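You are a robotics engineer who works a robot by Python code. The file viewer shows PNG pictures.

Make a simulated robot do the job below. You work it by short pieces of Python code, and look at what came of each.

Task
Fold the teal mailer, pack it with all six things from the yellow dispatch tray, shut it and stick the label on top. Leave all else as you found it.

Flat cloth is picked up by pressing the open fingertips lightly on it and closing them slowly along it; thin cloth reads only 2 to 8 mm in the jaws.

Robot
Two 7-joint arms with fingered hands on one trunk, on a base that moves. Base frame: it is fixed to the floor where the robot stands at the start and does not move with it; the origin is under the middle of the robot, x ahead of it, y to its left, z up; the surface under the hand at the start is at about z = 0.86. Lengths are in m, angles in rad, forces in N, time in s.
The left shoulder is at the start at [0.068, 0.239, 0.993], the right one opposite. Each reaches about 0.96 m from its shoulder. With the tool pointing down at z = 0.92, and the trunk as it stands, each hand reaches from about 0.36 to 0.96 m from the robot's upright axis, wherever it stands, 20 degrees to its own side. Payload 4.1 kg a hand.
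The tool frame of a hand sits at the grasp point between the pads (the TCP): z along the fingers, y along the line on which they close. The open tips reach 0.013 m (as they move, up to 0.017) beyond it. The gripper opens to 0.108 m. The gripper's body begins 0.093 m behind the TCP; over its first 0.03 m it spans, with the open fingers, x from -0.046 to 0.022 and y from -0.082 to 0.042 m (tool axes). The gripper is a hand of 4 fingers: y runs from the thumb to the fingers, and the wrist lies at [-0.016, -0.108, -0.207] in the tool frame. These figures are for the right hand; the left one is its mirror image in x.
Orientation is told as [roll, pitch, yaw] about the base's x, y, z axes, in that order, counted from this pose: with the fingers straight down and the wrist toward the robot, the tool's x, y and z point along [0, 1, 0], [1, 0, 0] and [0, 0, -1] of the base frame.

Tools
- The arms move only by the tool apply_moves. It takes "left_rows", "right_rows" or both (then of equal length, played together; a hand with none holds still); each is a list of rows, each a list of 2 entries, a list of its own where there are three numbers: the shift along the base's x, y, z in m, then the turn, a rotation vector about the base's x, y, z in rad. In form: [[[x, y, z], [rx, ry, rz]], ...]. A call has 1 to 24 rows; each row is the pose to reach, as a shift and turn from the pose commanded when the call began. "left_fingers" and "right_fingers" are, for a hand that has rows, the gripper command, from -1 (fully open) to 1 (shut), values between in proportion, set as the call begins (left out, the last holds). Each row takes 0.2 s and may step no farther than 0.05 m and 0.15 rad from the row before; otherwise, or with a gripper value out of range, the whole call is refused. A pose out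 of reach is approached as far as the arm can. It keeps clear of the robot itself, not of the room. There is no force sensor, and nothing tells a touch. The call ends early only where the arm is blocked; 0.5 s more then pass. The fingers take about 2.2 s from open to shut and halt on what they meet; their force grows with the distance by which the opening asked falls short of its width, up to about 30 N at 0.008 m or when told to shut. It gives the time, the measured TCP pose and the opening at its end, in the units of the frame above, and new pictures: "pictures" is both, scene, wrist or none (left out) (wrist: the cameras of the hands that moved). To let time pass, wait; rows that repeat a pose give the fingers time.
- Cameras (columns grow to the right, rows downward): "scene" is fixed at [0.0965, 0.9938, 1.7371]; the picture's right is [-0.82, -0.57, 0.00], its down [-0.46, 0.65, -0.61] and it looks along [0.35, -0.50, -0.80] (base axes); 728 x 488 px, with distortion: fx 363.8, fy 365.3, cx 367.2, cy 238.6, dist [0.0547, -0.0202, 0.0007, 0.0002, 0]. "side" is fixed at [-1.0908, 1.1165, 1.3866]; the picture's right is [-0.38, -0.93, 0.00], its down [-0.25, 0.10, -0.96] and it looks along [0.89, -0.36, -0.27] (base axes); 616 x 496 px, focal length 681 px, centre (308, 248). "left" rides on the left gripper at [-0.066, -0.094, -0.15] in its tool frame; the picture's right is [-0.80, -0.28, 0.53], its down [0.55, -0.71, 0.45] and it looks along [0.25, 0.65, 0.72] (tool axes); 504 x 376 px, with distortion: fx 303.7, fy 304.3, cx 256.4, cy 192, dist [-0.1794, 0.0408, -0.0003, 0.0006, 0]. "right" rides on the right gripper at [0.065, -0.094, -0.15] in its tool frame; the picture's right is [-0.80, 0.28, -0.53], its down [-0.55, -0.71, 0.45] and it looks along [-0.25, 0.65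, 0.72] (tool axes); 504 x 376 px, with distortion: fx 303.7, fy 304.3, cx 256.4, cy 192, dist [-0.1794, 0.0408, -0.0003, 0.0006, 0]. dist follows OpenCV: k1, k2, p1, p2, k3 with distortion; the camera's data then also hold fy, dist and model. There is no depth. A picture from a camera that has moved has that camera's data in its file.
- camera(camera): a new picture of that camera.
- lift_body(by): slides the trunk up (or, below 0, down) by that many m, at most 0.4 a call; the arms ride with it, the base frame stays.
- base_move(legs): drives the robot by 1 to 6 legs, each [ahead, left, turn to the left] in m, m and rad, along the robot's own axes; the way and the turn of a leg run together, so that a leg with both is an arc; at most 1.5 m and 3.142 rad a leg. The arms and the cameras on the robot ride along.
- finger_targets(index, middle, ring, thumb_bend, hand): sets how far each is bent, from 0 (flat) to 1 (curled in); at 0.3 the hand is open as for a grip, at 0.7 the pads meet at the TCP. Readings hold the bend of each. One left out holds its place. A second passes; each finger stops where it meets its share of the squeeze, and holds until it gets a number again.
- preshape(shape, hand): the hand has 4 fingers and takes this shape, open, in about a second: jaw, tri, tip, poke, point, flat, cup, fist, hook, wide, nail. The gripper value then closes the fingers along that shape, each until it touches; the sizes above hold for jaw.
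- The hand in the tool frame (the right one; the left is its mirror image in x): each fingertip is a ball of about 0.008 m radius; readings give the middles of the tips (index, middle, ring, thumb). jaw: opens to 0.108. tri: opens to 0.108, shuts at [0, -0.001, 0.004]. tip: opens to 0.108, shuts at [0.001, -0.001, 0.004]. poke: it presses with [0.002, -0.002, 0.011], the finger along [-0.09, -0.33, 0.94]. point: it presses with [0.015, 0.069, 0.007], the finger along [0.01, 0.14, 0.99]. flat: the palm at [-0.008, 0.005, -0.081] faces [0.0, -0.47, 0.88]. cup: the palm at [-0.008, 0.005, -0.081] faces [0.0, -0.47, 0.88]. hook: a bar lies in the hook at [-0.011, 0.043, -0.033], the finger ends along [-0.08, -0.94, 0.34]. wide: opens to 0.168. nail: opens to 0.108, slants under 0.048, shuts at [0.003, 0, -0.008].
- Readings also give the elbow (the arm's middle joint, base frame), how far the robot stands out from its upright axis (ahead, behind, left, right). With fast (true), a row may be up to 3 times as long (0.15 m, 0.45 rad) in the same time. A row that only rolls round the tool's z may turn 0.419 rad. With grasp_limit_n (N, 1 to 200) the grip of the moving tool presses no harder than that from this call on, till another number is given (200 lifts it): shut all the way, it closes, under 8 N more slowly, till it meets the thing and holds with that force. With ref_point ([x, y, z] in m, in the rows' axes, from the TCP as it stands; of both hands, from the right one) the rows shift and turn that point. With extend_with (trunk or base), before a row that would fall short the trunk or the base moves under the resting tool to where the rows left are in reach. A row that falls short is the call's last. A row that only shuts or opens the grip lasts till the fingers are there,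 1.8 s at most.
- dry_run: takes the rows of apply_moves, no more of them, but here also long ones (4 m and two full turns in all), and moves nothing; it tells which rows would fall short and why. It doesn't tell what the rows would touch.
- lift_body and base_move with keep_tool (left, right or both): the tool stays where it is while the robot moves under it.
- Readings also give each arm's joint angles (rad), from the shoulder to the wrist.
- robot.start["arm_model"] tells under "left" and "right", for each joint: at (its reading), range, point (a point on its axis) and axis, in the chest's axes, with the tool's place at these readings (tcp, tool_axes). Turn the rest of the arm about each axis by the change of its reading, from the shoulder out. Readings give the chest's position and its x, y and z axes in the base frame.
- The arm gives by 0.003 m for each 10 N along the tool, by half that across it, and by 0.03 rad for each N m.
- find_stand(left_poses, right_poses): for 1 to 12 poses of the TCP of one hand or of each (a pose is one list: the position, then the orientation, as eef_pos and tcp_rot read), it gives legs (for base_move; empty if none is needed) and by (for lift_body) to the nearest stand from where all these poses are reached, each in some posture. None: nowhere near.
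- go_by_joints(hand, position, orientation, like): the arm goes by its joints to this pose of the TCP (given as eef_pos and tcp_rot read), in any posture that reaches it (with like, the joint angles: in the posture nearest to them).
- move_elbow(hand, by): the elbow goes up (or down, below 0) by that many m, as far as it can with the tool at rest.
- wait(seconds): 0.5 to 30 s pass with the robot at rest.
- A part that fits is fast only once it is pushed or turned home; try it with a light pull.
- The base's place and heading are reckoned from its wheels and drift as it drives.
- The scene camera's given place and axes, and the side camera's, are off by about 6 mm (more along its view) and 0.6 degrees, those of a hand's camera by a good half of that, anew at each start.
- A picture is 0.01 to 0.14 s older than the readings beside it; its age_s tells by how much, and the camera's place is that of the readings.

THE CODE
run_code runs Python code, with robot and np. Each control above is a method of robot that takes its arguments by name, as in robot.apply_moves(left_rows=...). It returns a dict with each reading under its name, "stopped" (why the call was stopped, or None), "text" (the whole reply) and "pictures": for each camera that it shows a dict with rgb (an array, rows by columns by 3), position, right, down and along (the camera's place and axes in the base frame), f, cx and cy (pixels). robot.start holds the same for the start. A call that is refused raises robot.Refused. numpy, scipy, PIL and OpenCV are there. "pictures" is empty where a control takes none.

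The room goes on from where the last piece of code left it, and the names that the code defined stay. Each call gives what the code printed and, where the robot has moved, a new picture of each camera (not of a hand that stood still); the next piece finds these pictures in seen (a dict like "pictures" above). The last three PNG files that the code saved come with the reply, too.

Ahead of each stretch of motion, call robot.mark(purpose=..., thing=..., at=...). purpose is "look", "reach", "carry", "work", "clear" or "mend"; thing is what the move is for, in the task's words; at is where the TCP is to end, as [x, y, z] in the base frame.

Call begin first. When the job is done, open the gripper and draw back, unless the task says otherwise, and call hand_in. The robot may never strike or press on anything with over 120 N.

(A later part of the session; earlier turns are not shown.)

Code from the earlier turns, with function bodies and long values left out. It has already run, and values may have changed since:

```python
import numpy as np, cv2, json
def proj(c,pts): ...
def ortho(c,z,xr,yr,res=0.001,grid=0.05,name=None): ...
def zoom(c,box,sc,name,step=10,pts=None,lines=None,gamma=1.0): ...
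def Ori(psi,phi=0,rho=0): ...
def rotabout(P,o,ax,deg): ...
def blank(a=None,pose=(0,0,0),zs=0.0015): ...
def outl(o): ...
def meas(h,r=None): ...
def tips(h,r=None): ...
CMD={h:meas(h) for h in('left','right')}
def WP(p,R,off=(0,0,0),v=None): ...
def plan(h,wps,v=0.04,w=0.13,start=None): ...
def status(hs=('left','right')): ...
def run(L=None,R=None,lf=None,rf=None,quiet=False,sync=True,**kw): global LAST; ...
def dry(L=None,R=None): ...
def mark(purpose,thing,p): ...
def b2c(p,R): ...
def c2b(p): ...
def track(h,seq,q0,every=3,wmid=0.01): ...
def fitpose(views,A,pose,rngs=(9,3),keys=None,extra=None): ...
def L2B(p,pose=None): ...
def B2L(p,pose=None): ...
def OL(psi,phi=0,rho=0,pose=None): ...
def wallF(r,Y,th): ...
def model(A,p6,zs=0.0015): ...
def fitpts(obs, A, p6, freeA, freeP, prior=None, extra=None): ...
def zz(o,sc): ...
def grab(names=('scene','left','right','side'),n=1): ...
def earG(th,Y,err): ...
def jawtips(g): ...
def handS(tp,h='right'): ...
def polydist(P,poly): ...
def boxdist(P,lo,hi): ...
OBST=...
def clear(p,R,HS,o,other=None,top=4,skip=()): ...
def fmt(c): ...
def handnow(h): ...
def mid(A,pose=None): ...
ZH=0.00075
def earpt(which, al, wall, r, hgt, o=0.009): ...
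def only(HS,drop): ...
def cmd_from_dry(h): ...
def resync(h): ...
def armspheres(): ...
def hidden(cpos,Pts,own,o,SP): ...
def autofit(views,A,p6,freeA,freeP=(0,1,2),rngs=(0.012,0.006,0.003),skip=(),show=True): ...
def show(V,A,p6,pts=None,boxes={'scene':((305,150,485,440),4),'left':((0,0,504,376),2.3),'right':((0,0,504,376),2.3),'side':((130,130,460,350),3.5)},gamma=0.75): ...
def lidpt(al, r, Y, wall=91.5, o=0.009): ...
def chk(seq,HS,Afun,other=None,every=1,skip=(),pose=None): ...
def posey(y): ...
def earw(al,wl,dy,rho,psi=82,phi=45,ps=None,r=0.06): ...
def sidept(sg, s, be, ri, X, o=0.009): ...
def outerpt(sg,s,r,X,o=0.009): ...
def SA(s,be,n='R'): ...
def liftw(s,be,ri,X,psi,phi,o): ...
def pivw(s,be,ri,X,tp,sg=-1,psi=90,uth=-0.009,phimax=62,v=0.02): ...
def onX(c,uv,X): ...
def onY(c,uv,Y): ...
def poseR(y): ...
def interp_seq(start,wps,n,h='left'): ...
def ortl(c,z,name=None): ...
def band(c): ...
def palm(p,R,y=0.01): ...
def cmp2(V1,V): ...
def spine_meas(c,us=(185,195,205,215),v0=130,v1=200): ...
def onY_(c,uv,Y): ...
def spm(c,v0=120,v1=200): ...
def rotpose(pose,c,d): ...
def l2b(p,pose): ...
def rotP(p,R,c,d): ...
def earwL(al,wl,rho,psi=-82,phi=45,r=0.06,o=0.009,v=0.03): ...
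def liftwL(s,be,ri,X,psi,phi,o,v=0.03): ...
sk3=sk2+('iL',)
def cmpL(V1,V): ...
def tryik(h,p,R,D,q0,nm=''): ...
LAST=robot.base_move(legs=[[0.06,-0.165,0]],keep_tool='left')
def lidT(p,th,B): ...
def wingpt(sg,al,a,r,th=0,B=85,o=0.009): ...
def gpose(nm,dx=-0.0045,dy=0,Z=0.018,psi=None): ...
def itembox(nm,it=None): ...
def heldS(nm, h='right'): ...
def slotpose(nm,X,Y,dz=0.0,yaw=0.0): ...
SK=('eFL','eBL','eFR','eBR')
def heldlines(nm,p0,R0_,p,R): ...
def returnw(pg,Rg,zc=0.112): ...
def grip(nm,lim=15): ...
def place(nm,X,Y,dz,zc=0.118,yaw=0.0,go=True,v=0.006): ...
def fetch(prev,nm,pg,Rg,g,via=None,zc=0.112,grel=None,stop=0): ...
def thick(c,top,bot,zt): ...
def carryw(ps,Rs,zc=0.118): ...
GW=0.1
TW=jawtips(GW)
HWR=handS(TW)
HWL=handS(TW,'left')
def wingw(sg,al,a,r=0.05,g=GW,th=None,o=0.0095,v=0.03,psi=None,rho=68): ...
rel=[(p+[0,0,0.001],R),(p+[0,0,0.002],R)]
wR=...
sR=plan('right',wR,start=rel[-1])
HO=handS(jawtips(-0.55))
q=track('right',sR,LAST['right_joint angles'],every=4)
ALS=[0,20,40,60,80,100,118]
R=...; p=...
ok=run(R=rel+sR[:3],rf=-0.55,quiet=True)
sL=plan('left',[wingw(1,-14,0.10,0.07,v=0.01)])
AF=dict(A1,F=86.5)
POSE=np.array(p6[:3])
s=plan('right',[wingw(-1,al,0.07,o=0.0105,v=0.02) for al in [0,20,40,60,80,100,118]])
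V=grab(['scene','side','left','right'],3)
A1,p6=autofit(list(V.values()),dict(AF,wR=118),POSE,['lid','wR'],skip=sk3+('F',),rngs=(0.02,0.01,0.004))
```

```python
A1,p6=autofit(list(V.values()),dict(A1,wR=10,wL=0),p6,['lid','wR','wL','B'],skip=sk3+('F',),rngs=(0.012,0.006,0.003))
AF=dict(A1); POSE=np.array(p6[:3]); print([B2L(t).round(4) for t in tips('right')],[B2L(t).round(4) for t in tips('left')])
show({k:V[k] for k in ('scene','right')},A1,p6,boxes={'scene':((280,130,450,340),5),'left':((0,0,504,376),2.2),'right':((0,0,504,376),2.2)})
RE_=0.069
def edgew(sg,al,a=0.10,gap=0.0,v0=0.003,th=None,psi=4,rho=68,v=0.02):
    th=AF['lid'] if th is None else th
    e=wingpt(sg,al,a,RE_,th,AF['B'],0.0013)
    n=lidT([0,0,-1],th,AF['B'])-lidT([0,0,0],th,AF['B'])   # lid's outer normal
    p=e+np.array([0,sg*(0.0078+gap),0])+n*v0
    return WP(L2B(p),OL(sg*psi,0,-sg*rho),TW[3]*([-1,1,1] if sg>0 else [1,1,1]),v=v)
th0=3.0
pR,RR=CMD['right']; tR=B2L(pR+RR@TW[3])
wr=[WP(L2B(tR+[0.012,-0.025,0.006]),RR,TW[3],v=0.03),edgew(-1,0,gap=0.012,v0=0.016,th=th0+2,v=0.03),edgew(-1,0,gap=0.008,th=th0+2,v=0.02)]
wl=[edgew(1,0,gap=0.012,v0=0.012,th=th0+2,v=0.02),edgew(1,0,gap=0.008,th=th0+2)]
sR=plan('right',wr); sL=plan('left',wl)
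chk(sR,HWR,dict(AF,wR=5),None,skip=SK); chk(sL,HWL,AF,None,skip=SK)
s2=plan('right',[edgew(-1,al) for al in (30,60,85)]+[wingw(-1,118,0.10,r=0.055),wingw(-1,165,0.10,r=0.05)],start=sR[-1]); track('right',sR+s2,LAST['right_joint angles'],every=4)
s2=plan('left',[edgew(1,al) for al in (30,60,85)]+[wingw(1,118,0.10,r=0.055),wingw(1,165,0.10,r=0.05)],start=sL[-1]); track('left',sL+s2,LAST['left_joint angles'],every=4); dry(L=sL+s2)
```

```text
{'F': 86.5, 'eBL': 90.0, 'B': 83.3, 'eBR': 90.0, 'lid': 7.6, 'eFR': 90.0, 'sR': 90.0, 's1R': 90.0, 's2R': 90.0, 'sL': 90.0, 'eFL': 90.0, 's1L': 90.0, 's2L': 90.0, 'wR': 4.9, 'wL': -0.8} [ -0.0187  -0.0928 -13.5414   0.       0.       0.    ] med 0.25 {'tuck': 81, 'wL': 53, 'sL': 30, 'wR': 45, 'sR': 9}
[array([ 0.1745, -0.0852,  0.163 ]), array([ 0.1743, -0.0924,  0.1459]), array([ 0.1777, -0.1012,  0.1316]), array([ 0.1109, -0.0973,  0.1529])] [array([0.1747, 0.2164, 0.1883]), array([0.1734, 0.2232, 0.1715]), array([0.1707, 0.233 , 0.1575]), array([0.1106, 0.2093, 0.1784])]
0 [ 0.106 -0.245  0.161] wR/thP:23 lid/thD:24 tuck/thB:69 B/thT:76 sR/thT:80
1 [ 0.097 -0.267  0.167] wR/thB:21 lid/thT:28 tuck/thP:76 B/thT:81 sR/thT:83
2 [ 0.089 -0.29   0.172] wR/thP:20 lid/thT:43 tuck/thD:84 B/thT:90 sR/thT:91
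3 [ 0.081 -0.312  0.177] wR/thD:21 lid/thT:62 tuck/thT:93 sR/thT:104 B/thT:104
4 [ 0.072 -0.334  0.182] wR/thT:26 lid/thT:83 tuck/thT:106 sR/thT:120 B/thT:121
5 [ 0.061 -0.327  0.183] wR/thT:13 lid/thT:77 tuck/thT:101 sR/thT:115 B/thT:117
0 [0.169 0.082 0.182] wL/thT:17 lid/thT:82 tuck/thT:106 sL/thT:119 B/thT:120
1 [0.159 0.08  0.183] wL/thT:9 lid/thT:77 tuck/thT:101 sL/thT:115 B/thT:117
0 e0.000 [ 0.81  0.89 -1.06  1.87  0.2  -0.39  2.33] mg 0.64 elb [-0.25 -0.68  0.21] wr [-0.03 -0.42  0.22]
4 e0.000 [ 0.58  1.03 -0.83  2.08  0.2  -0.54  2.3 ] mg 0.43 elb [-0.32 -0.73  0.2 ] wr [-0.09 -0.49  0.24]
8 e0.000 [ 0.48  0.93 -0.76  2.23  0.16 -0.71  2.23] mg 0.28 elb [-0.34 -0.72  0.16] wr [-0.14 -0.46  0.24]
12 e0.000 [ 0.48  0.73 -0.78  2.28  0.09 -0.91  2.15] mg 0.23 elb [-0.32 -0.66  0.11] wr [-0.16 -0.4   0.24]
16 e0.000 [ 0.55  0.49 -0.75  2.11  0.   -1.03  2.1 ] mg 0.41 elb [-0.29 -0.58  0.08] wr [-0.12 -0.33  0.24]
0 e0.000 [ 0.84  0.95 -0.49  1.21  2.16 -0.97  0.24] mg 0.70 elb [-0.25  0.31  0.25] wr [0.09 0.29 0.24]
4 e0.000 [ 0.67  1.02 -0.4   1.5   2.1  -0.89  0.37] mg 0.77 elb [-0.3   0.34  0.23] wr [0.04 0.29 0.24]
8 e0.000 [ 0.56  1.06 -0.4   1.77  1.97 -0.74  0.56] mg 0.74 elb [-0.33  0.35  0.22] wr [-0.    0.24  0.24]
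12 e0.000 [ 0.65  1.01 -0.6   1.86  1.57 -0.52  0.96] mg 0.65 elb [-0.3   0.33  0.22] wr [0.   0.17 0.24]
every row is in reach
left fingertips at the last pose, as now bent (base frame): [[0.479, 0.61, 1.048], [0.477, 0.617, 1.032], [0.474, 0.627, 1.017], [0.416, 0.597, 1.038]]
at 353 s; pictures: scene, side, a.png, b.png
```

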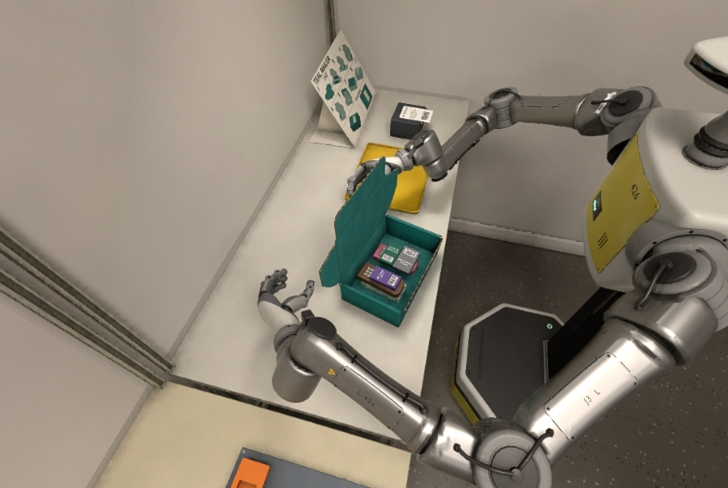

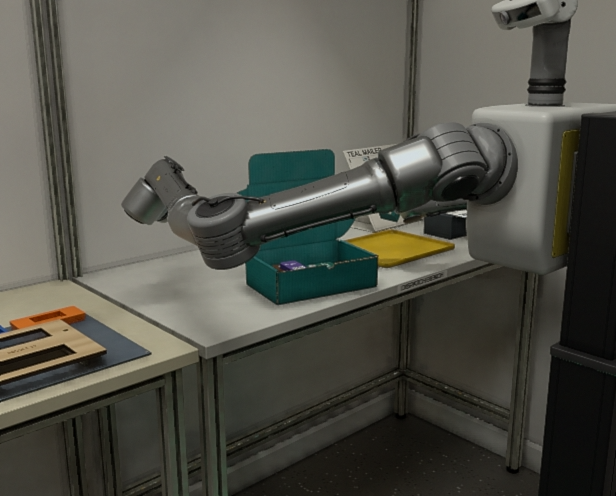

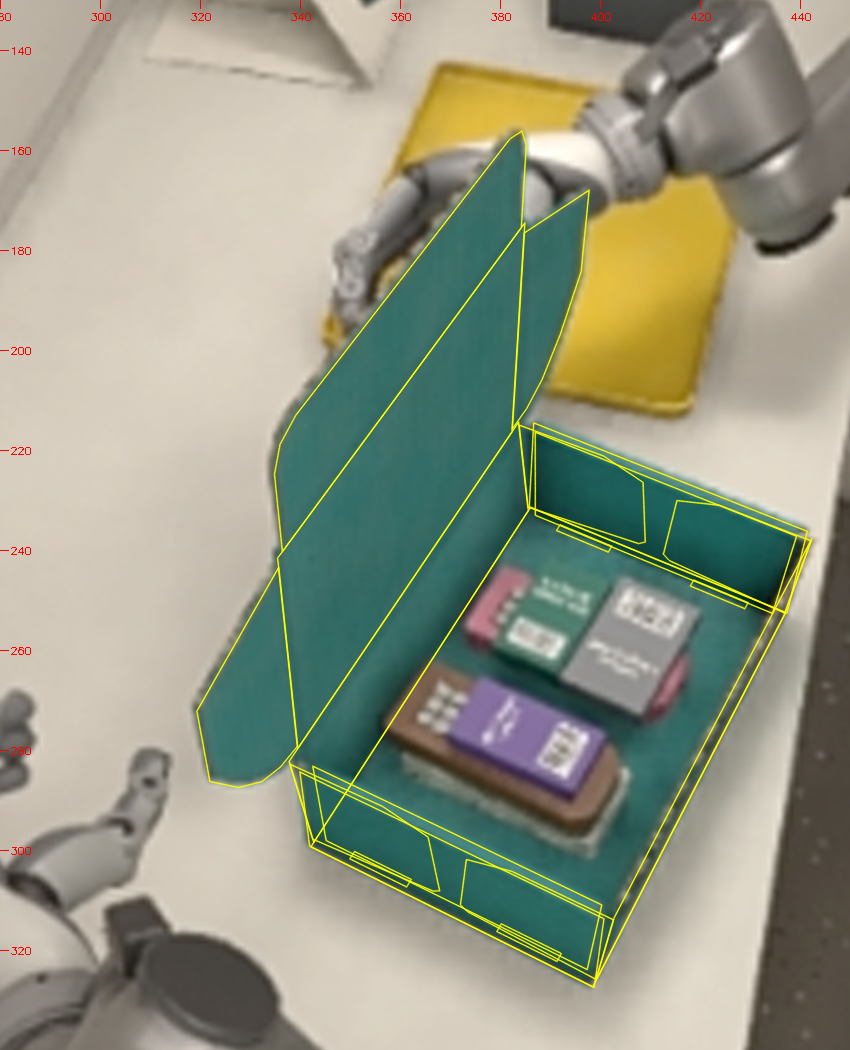

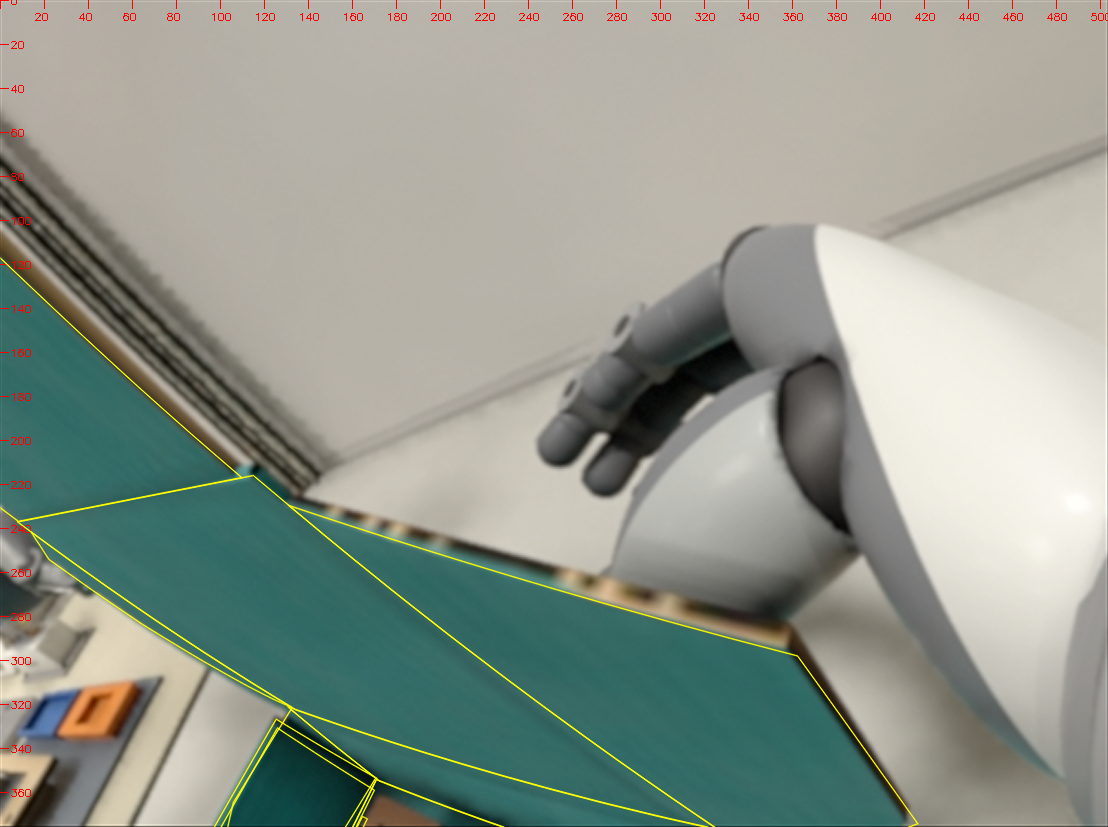

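```python
import inspect
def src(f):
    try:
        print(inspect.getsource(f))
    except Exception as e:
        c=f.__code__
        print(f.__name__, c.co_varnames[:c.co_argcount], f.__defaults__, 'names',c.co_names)
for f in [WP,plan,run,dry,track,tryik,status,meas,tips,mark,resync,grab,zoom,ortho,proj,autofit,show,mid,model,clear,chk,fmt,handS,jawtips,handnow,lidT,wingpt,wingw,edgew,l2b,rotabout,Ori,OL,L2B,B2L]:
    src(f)
print(AF,POSE)
print(CMD)
```

```text
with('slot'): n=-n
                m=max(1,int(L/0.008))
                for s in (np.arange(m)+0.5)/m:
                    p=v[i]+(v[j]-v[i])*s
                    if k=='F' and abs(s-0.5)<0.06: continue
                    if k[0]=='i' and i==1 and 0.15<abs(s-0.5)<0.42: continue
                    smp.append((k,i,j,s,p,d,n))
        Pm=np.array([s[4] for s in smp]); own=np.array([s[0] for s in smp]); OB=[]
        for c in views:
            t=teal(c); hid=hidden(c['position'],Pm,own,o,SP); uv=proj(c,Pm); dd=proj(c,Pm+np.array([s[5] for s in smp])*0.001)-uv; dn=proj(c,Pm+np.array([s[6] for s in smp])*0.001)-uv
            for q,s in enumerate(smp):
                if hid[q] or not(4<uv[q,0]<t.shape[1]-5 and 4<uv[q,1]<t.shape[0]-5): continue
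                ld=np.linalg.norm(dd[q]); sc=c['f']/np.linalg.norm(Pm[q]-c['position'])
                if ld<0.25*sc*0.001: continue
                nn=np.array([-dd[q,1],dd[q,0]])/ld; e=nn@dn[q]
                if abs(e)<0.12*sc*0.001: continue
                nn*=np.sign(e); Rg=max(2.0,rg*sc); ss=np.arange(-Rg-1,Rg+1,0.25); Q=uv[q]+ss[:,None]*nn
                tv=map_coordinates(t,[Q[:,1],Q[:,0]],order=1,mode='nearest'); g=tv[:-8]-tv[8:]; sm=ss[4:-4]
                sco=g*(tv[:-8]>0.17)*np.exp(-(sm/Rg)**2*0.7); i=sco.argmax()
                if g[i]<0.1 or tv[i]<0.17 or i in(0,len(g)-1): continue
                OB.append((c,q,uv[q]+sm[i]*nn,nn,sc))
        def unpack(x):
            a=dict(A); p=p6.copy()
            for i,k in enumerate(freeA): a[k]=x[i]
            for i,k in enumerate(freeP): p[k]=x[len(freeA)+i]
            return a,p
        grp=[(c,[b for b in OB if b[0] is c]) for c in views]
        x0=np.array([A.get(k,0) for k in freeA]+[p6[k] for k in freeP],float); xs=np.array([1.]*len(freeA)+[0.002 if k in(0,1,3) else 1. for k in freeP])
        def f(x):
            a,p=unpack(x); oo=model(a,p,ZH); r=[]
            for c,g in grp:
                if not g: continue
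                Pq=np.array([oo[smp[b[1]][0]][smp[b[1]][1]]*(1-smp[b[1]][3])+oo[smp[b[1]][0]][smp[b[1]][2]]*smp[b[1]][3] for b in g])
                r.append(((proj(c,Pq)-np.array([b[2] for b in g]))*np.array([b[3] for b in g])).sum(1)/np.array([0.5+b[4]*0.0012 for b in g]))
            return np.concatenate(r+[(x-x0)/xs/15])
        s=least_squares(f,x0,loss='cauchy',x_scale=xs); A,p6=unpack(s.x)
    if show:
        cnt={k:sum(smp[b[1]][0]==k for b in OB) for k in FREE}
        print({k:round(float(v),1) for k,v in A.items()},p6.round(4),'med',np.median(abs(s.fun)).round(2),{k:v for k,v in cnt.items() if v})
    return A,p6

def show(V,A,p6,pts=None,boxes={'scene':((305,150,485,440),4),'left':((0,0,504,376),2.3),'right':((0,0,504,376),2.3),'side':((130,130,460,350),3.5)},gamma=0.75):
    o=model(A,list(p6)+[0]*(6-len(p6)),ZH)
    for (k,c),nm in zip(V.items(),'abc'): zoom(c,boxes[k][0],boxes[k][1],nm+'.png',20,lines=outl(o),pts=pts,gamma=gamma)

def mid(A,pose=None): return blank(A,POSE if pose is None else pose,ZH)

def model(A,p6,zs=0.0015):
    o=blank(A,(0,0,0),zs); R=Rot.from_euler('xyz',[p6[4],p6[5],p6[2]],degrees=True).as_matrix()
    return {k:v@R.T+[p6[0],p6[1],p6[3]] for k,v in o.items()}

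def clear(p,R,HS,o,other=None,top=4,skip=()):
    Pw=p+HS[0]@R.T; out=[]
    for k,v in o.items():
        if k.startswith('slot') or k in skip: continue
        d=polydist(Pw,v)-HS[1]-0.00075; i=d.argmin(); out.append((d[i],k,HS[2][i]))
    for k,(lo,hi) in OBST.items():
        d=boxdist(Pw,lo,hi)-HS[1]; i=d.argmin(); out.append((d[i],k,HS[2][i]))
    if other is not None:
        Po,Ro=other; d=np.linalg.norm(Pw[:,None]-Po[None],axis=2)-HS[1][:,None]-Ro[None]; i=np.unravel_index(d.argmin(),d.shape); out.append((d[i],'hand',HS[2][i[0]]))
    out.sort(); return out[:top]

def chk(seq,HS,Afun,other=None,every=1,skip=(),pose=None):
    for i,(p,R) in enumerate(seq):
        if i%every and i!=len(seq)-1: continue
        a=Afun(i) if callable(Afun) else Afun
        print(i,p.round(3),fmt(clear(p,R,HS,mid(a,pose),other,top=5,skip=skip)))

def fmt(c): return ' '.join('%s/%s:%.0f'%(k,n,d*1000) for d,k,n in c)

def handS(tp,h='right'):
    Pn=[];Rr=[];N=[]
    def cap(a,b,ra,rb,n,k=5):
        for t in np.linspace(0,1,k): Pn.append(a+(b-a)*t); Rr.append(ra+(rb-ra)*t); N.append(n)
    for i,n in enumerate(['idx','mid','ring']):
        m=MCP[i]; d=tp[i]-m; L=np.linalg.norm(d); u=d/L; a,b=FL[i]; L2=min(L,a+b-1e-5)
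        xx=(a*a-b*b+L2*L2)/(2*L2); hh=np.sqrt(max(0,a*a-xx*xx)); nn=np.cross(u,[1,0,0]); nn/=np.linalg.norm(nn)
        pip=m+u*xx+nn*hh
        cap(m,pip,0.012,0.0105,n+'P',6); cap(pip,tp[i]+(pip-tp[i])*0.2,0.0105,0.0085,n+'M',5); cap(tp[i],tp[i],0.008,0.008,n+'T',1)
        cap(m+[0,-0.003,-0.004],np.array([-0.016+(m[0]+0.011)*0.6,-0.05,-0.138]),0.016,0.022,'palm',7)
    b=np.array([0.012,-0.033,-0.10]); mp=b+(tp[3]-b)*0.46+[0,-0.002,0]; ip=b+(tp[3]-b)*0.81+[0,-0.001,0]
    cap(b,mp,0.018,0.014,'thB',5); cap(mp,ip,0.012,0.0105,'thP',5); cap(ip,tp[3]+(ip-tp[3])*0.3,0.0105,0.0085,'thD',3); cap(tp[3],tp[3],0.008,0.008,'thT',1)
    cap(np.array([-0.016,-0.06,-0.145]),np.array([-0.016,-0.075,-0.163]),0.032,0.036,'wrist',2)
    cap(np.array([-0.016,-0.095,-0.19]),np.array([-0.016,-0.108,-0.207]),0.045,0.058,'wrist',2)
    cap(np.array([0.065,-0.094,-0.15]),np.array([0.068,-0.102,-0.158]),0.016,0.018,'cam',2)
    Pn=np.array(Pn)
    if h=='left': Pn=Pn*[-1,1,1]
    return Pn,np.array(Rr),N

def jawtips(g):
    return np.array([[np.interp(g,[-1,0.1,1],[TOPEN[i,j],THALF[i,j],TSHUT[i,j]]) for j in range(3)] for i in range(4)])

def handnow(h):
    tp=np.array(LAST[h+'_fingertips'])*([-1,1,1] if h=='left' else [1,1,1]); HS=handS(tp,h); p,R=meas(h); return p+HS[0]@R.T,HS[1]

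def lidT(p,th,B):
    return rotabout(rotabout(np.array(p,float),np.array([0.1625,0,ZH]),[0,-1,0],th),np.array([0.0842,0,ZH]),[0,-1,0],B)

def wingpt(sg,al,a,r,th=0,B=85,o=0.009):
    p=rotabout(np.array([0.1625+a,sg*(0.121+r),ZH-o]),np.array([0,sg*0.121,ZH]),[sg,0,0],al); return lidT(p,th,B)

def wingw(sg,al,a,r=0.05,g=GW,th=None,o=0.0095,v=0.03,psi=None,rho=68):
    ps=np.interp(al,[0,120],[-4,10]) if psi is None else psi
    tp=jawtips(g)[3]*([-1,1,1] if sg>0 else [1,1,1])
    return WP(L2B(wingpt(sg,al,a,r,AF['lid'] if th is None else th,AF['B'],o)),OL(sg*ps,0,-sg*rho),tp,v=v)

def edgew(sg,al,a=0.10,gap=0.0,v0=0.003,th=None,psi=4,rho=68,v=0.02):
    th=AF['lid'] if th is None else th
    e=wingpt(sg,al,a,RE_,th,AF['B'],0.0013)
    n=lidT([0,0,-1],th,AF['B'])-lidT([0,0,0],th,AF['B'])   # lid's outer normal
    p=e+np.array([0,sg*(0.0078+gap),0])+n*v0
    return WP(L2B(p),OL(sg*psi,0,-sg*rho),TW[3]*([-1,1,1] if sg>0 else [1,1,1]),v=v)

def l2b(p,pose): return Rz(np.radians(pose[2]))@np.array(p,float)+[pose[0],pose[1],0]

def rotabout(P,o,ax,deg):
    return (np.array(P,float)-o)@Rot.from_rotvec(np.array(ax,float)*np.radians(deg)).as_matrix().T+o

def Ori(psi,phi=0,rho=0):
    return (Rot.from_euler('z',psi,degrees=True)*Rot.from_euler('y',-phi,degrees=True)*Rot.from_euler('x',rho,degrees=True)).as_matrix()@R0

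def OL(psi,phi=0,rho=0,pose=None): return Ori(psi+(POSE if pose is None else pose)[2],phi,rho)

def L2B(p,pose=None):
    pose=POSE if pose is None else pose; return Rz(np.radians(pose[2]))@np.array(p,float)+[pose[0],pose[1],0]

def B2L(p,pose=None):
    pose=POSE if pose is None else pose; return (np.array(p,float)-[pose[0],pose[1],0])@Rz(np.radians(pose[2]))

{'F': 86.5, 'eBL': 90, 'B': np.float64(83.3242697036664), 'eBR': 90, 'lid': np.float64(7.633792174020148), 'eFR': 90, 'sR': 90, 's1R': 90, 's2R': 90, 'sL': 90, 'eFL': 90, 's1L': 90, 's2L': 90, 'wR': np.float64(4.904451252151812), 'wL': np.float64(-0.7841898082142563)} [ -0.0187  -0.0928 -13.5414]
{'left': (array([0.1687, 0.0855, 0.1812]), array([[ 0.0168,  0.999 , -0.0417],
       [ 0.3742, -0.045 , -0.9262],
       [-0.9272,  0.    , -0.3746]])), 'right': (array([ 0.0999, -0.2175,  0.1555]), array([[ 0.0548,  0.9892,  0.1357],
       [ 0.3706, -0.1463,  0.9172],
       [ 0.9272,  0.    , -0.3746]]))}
at 353 s; pictures: none, as the robot has not moved
```

```python
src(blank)
print(RE_,ZH,GW,SK,sk3,TW,OBST)
V=grab(['scene','left','right'],3)
show(V,AF,[POSE[0],POSE[1],POSE[2]],boxes={'scene':((280,130,450,340),5),'left':((0,0,504,376),2.3),'right':((0,0,504,376),2.3)})
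```

```text
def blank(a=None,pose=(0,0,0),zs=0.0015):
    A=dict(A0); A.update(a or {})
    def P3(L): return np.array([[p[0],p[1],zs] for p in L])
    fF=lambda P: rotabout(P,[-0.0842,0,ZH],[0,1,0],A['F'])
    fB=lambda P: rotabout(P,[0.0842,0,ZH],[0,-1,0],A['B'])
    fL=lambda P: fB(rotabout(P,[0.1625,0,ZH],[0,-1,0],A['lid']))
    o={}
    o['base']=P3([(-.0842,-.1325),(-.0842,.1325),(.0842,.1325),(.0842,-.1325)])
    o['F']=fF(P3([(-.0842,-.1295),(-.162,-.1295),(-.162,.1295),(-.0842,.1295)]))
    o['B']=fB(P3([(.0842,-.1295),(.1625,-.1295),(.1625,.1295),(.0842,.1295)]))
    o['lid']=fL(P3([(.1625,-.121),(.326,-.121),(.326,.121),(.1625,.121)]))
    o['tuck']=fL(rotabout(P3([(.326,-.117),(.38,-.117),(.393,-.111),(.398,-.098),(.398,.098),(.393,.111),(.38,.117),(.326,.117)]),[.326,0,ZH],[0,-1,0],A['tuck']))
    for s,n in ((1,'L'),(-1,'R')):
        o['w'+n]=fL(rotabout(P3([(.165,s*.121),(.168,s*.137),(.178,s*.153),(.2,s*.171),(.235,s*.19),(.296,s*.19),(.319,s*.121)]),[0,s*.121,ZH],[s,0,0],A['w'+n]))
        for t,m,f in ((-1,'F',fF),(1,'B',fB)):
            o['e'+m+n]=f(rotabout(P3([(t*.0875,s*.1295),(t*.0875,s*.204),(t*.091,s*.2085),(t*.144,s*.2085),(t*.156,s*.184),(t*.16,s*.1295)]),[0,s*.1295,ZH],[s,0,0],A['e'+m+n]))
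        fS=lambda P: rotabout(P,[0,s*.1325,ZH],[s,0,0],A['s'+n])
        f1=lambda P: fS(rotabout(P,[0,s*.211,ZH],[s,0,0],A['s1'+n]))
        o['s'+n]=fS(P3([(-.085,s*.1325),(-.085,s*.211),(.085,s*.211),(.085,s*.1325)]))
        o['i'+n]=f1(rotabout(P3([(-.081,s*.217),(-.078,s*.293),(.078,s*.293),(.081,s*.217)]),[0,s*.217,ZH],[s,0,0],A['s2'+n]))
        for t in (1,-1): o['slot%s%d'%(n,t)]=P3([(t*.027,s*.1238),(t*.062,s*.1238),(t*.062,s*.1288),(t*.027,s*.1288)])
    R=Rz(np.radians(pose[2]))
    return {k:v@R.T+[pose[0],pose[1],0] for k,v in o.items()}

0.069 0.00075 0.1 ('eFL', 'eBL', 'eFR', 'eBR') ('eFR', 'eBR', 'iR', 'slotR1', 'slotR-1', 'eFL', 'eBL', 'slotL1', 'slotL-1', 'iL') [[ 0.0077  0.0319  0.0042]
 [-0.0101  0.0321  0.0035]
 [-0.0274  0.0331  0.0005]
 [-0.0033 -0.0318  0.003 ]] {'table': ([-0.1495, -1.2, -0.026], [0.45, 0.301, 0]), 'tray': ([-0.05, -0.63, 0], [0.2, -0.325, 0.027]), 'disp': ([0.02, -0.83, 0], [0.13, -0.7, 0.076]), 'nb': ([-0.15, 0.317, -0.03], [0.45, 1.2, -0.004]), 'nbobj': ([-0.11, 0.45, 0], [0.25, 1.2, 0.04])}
at 353 s; pictures: a.png, b.png, c.png
```

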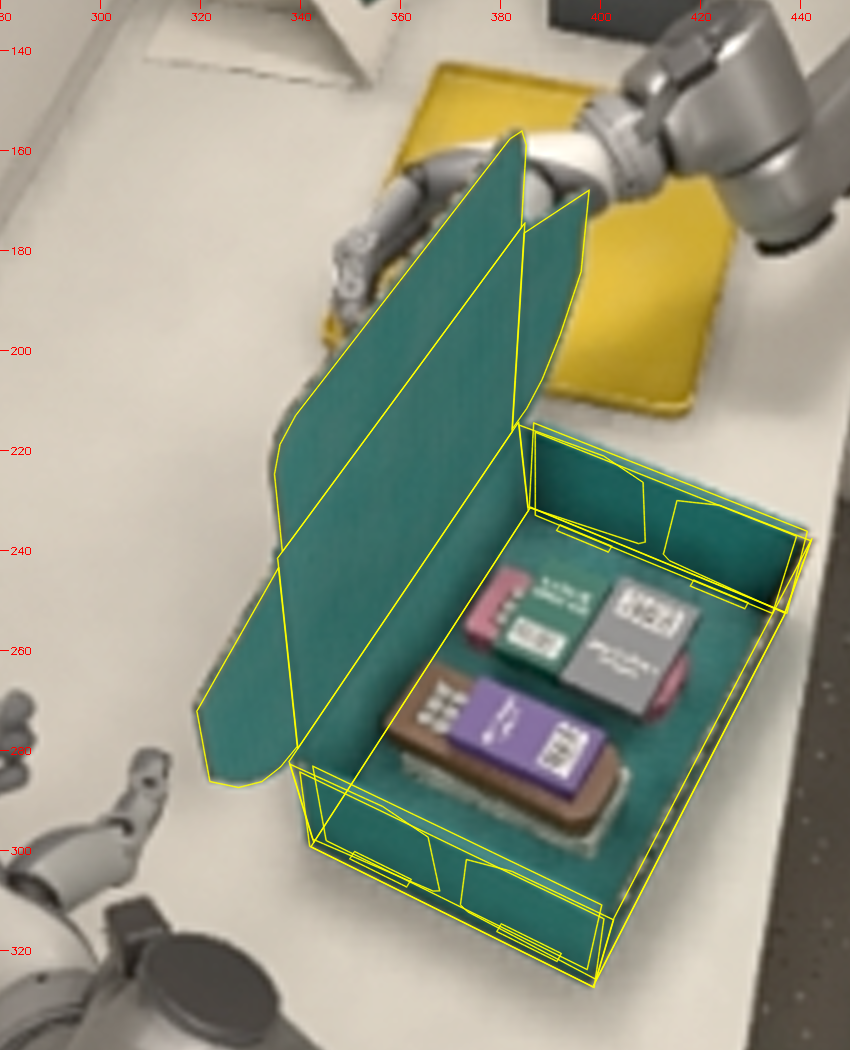

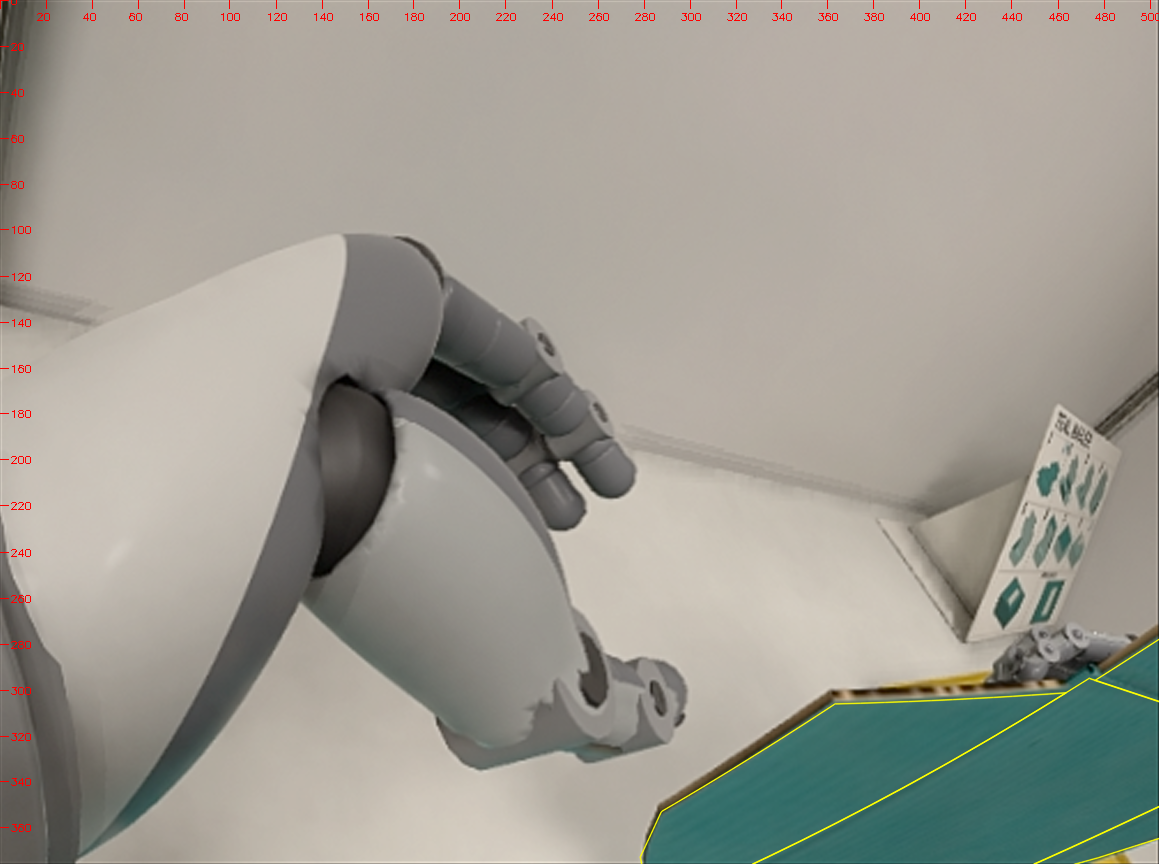

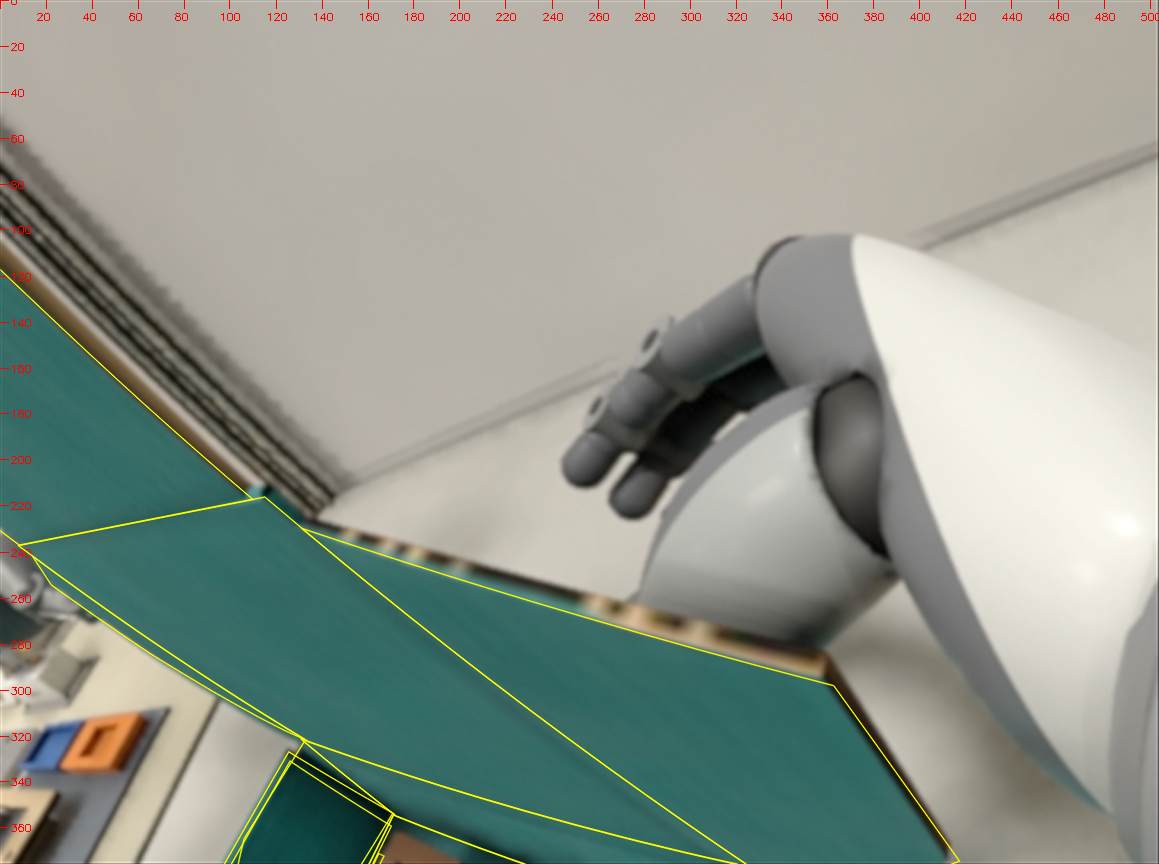

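```python
Vs=grab(['side'],3)
A1,p1=autofit([V['scene'],V['left'],V['right']],AF,np.array([POSE[0],POSE[1],POSE[2],0,0,0.]),['B','lid','wR','wL','tuck'] if 'tuck' in AF else ['B','lid','wR','wL'],[0,1,2],rngs=(0.004,0.003),skip=sk3+('F',))
print(A1,p1)
for h in ('left','right'):
    print(h,[B2L(t).round(4).tolist() for t in tips(h)])
for sg in (1,-1):
    w=edgew(sg,0 if sg>0 else 5,gap=0.008); print(sg,B2L(w[0]).round(4))
print([B2L(p+R@TW[3]).round(3) for p,R in sR])
print([B2L(p+R@(TW[3]*[-1,1,1])).round(3) for p,R in sL])
zoom(Vs['side'],(130,100,520,350),3,'a.png',20,lines=outl(mid(AF)))
```

```text
{'F': 86.5, 'eBL': 90.0, 'B': 83.1, 'eBR': 90.0, 'lid': 7.7, 'eFR': 90.0, 'sR': 90.0, 's1R': 90.0, 's2R': 90.0, 'sL': 90.0, 'eFL': 90.0, 's1L': 90.0, 's2L': 90.0, 'wR': 4.8, 'wL': -1.1} [ -0.0197  -0.0925 -13.487    0.       0.       0.    ] med 0.26 {'tuck': 46, 'wL': 53, 'sL': 17, 'wR': 42, 'sR': 1}
{'F': 86.5, 'eBL': 90, 'B': np.float64(83.06454526117763), 'eBR': 90, 'lid': np.float64(7.6659608999878275), 'eFR': 90, 'sR': 90, 's1R': 90, 's2R': 90, 'sL': 90, 'eFL': 90, 's1L': 90, 's2L': 90, 'wR': np.float64(4.770808260261099), 'wL': np.float64(-1.1123699918712928)} [ -0.0197  -0.0925 -13.487    0.       0.       0.    ]
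left [[0.1747, 0.2164, 0.1883], [0.1734, 0.2232, 0.1715], [0.1707, 0.233, 0.1575], [0.1106, 0.2093, 0.1784]]
right [[0.1745, -0.0852, 0.163], [0.1743, -0.0924, 0.1459], [0.1777, -0.1012, 0.1316], [0.1109, -0.0973, 0.1529]]
1 [0.0959 0.2058 0.1786]
-1 [ 0.0899 -0.2057  0.1785]
[array([ 0.125, -0.12 ,  0.157]), array([ 0.122, -0.142,  0.162]), array([ 0.119, -0.165,  0.168]), array([ 0.116, -0.187,  0.173]), array([ 0.114, -0.21 ,  0.178]), array([ 0.101, -0.206,  0.178])]
[array([0.11 , 0.21 , 0.178]), array([0.101, 0.206, 0.178])]
at 353 s; pictures: a.png
```

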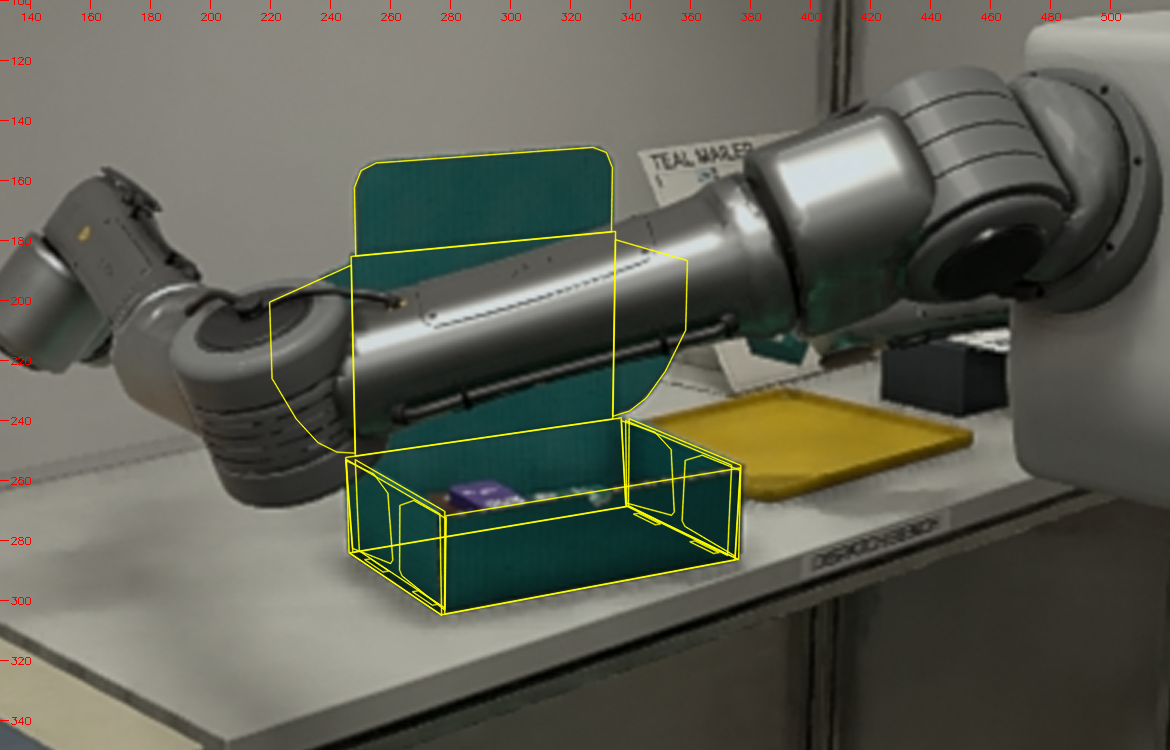

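```python
mark('reach','mailer lid wings',sR[-1][0])
run(L=sL,R=sR)
V=grab(['scene','left','right'],3)
A1,p1=autofit([V['scene'],V['left'],V['right']],AF,np.array([POSE[0],POSE[1],POSE[2],0,0,0.]),['B','lid','wR','wL'],[0,1,2],rngs=(0.008,0.004,0.003),skip=sk3+('F',))
for h in ('left','right'):
    print(h,[B2L(t).round(4).tolist() for t in tips(h)])
show(V,A1,p1,pts=[tips('left')[3],tips('right')[3]],boxes={'scene':((280,130,450,340),5),'left':((0,0,504,376),2.3),'right':((0,0,504,376),2.3)})
```

```text
t 354.8
left tcp [0.1591 0.0791 0.182 ] err mm [ 0.3 -0.9 -0.5] deg [-0.1  0.1  0.2] open 0.0478 bend [0.52, 0.52, 0.52, 0.53] 
   q [0.819, 0.983, -0.508, 1.283, 2.178, -0.93, 0.265] elbow [-0.26   0.314  0.251] 
   tips [[0.1898, 0.0672, 0.188], [0.191, 0.0739, 0.1712], [0.1919, 0.0841, 0.1572], [0.1273, 0.0824, 0.1779]] 
   tool tips [[-0.0081, 0.0322, 0.004], [0.01, 0.0323, 0.0039], [0.0268, 0.0315, -0.0003], [0.0031, -0.032, 0.0033]]
right tcp [ 0.0621 -0.3267  0.1859] err mm [1.4 0.8 3.4] deg [-0.4  0.3  0. ] open 0.0476 bend [0.52, 0.52, 0.52, 0.53] 
   q [0.625, 1.093, -0.922, 2.119, 0.084, -0.538, 2.464] elbow [-0.319 -0.744  0.224] 
   tips [[0.0944, -0.3293, 0.192], [0.0913, -0.3359, 0.1749], [0.091, -0.3454, 0.1607], [0.0317, -0.3156, 0.182]] 
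   tool tips [[0.0085, 0.0316, 0.0043], [-0.01, 0.0307, 0.0042], [-0.0267, 0.0333, 0.0012], [-0.0032, -0.0323, 0.0028]]
{'F': 86.5, 'eBL': 90.0, 'B': 83.7, 'eBR': 90.0, 'lid': 3.6, 'eFR': 90.0, 'sR': 90.0, 's1R': 90.0, 's2R': 90.0, 'sL': 90.0, 'eFL': 90.0, 's1L': 90.0, 's2L': 90.0, 'wR': 2.6, 'wL': -2.0} [ -0.0196  -0.0943 -13.5314   0.       0.       0.    ] med 0.32 {'tuck': 49, 'wL': 67, 'sL': 16, 'wR': 66, 'sR': 4}
left [[0.1653, 0.2044, 0.188], [0.1648, 0.2112, 0.1712], [0.1633, 0.2213, 0.1572], [0.1009, 0.2045, 0.1779]]
right [[0.1653, -0.2035, 0.192], [0.1639, -0.2105, 0.1749], [0.1658, -0.2199, 0.1607], [0.1011, -0.2049, 0.182]]
at 355 s; pictures: scene, right, left, side, a.png, b.png, c.png
```

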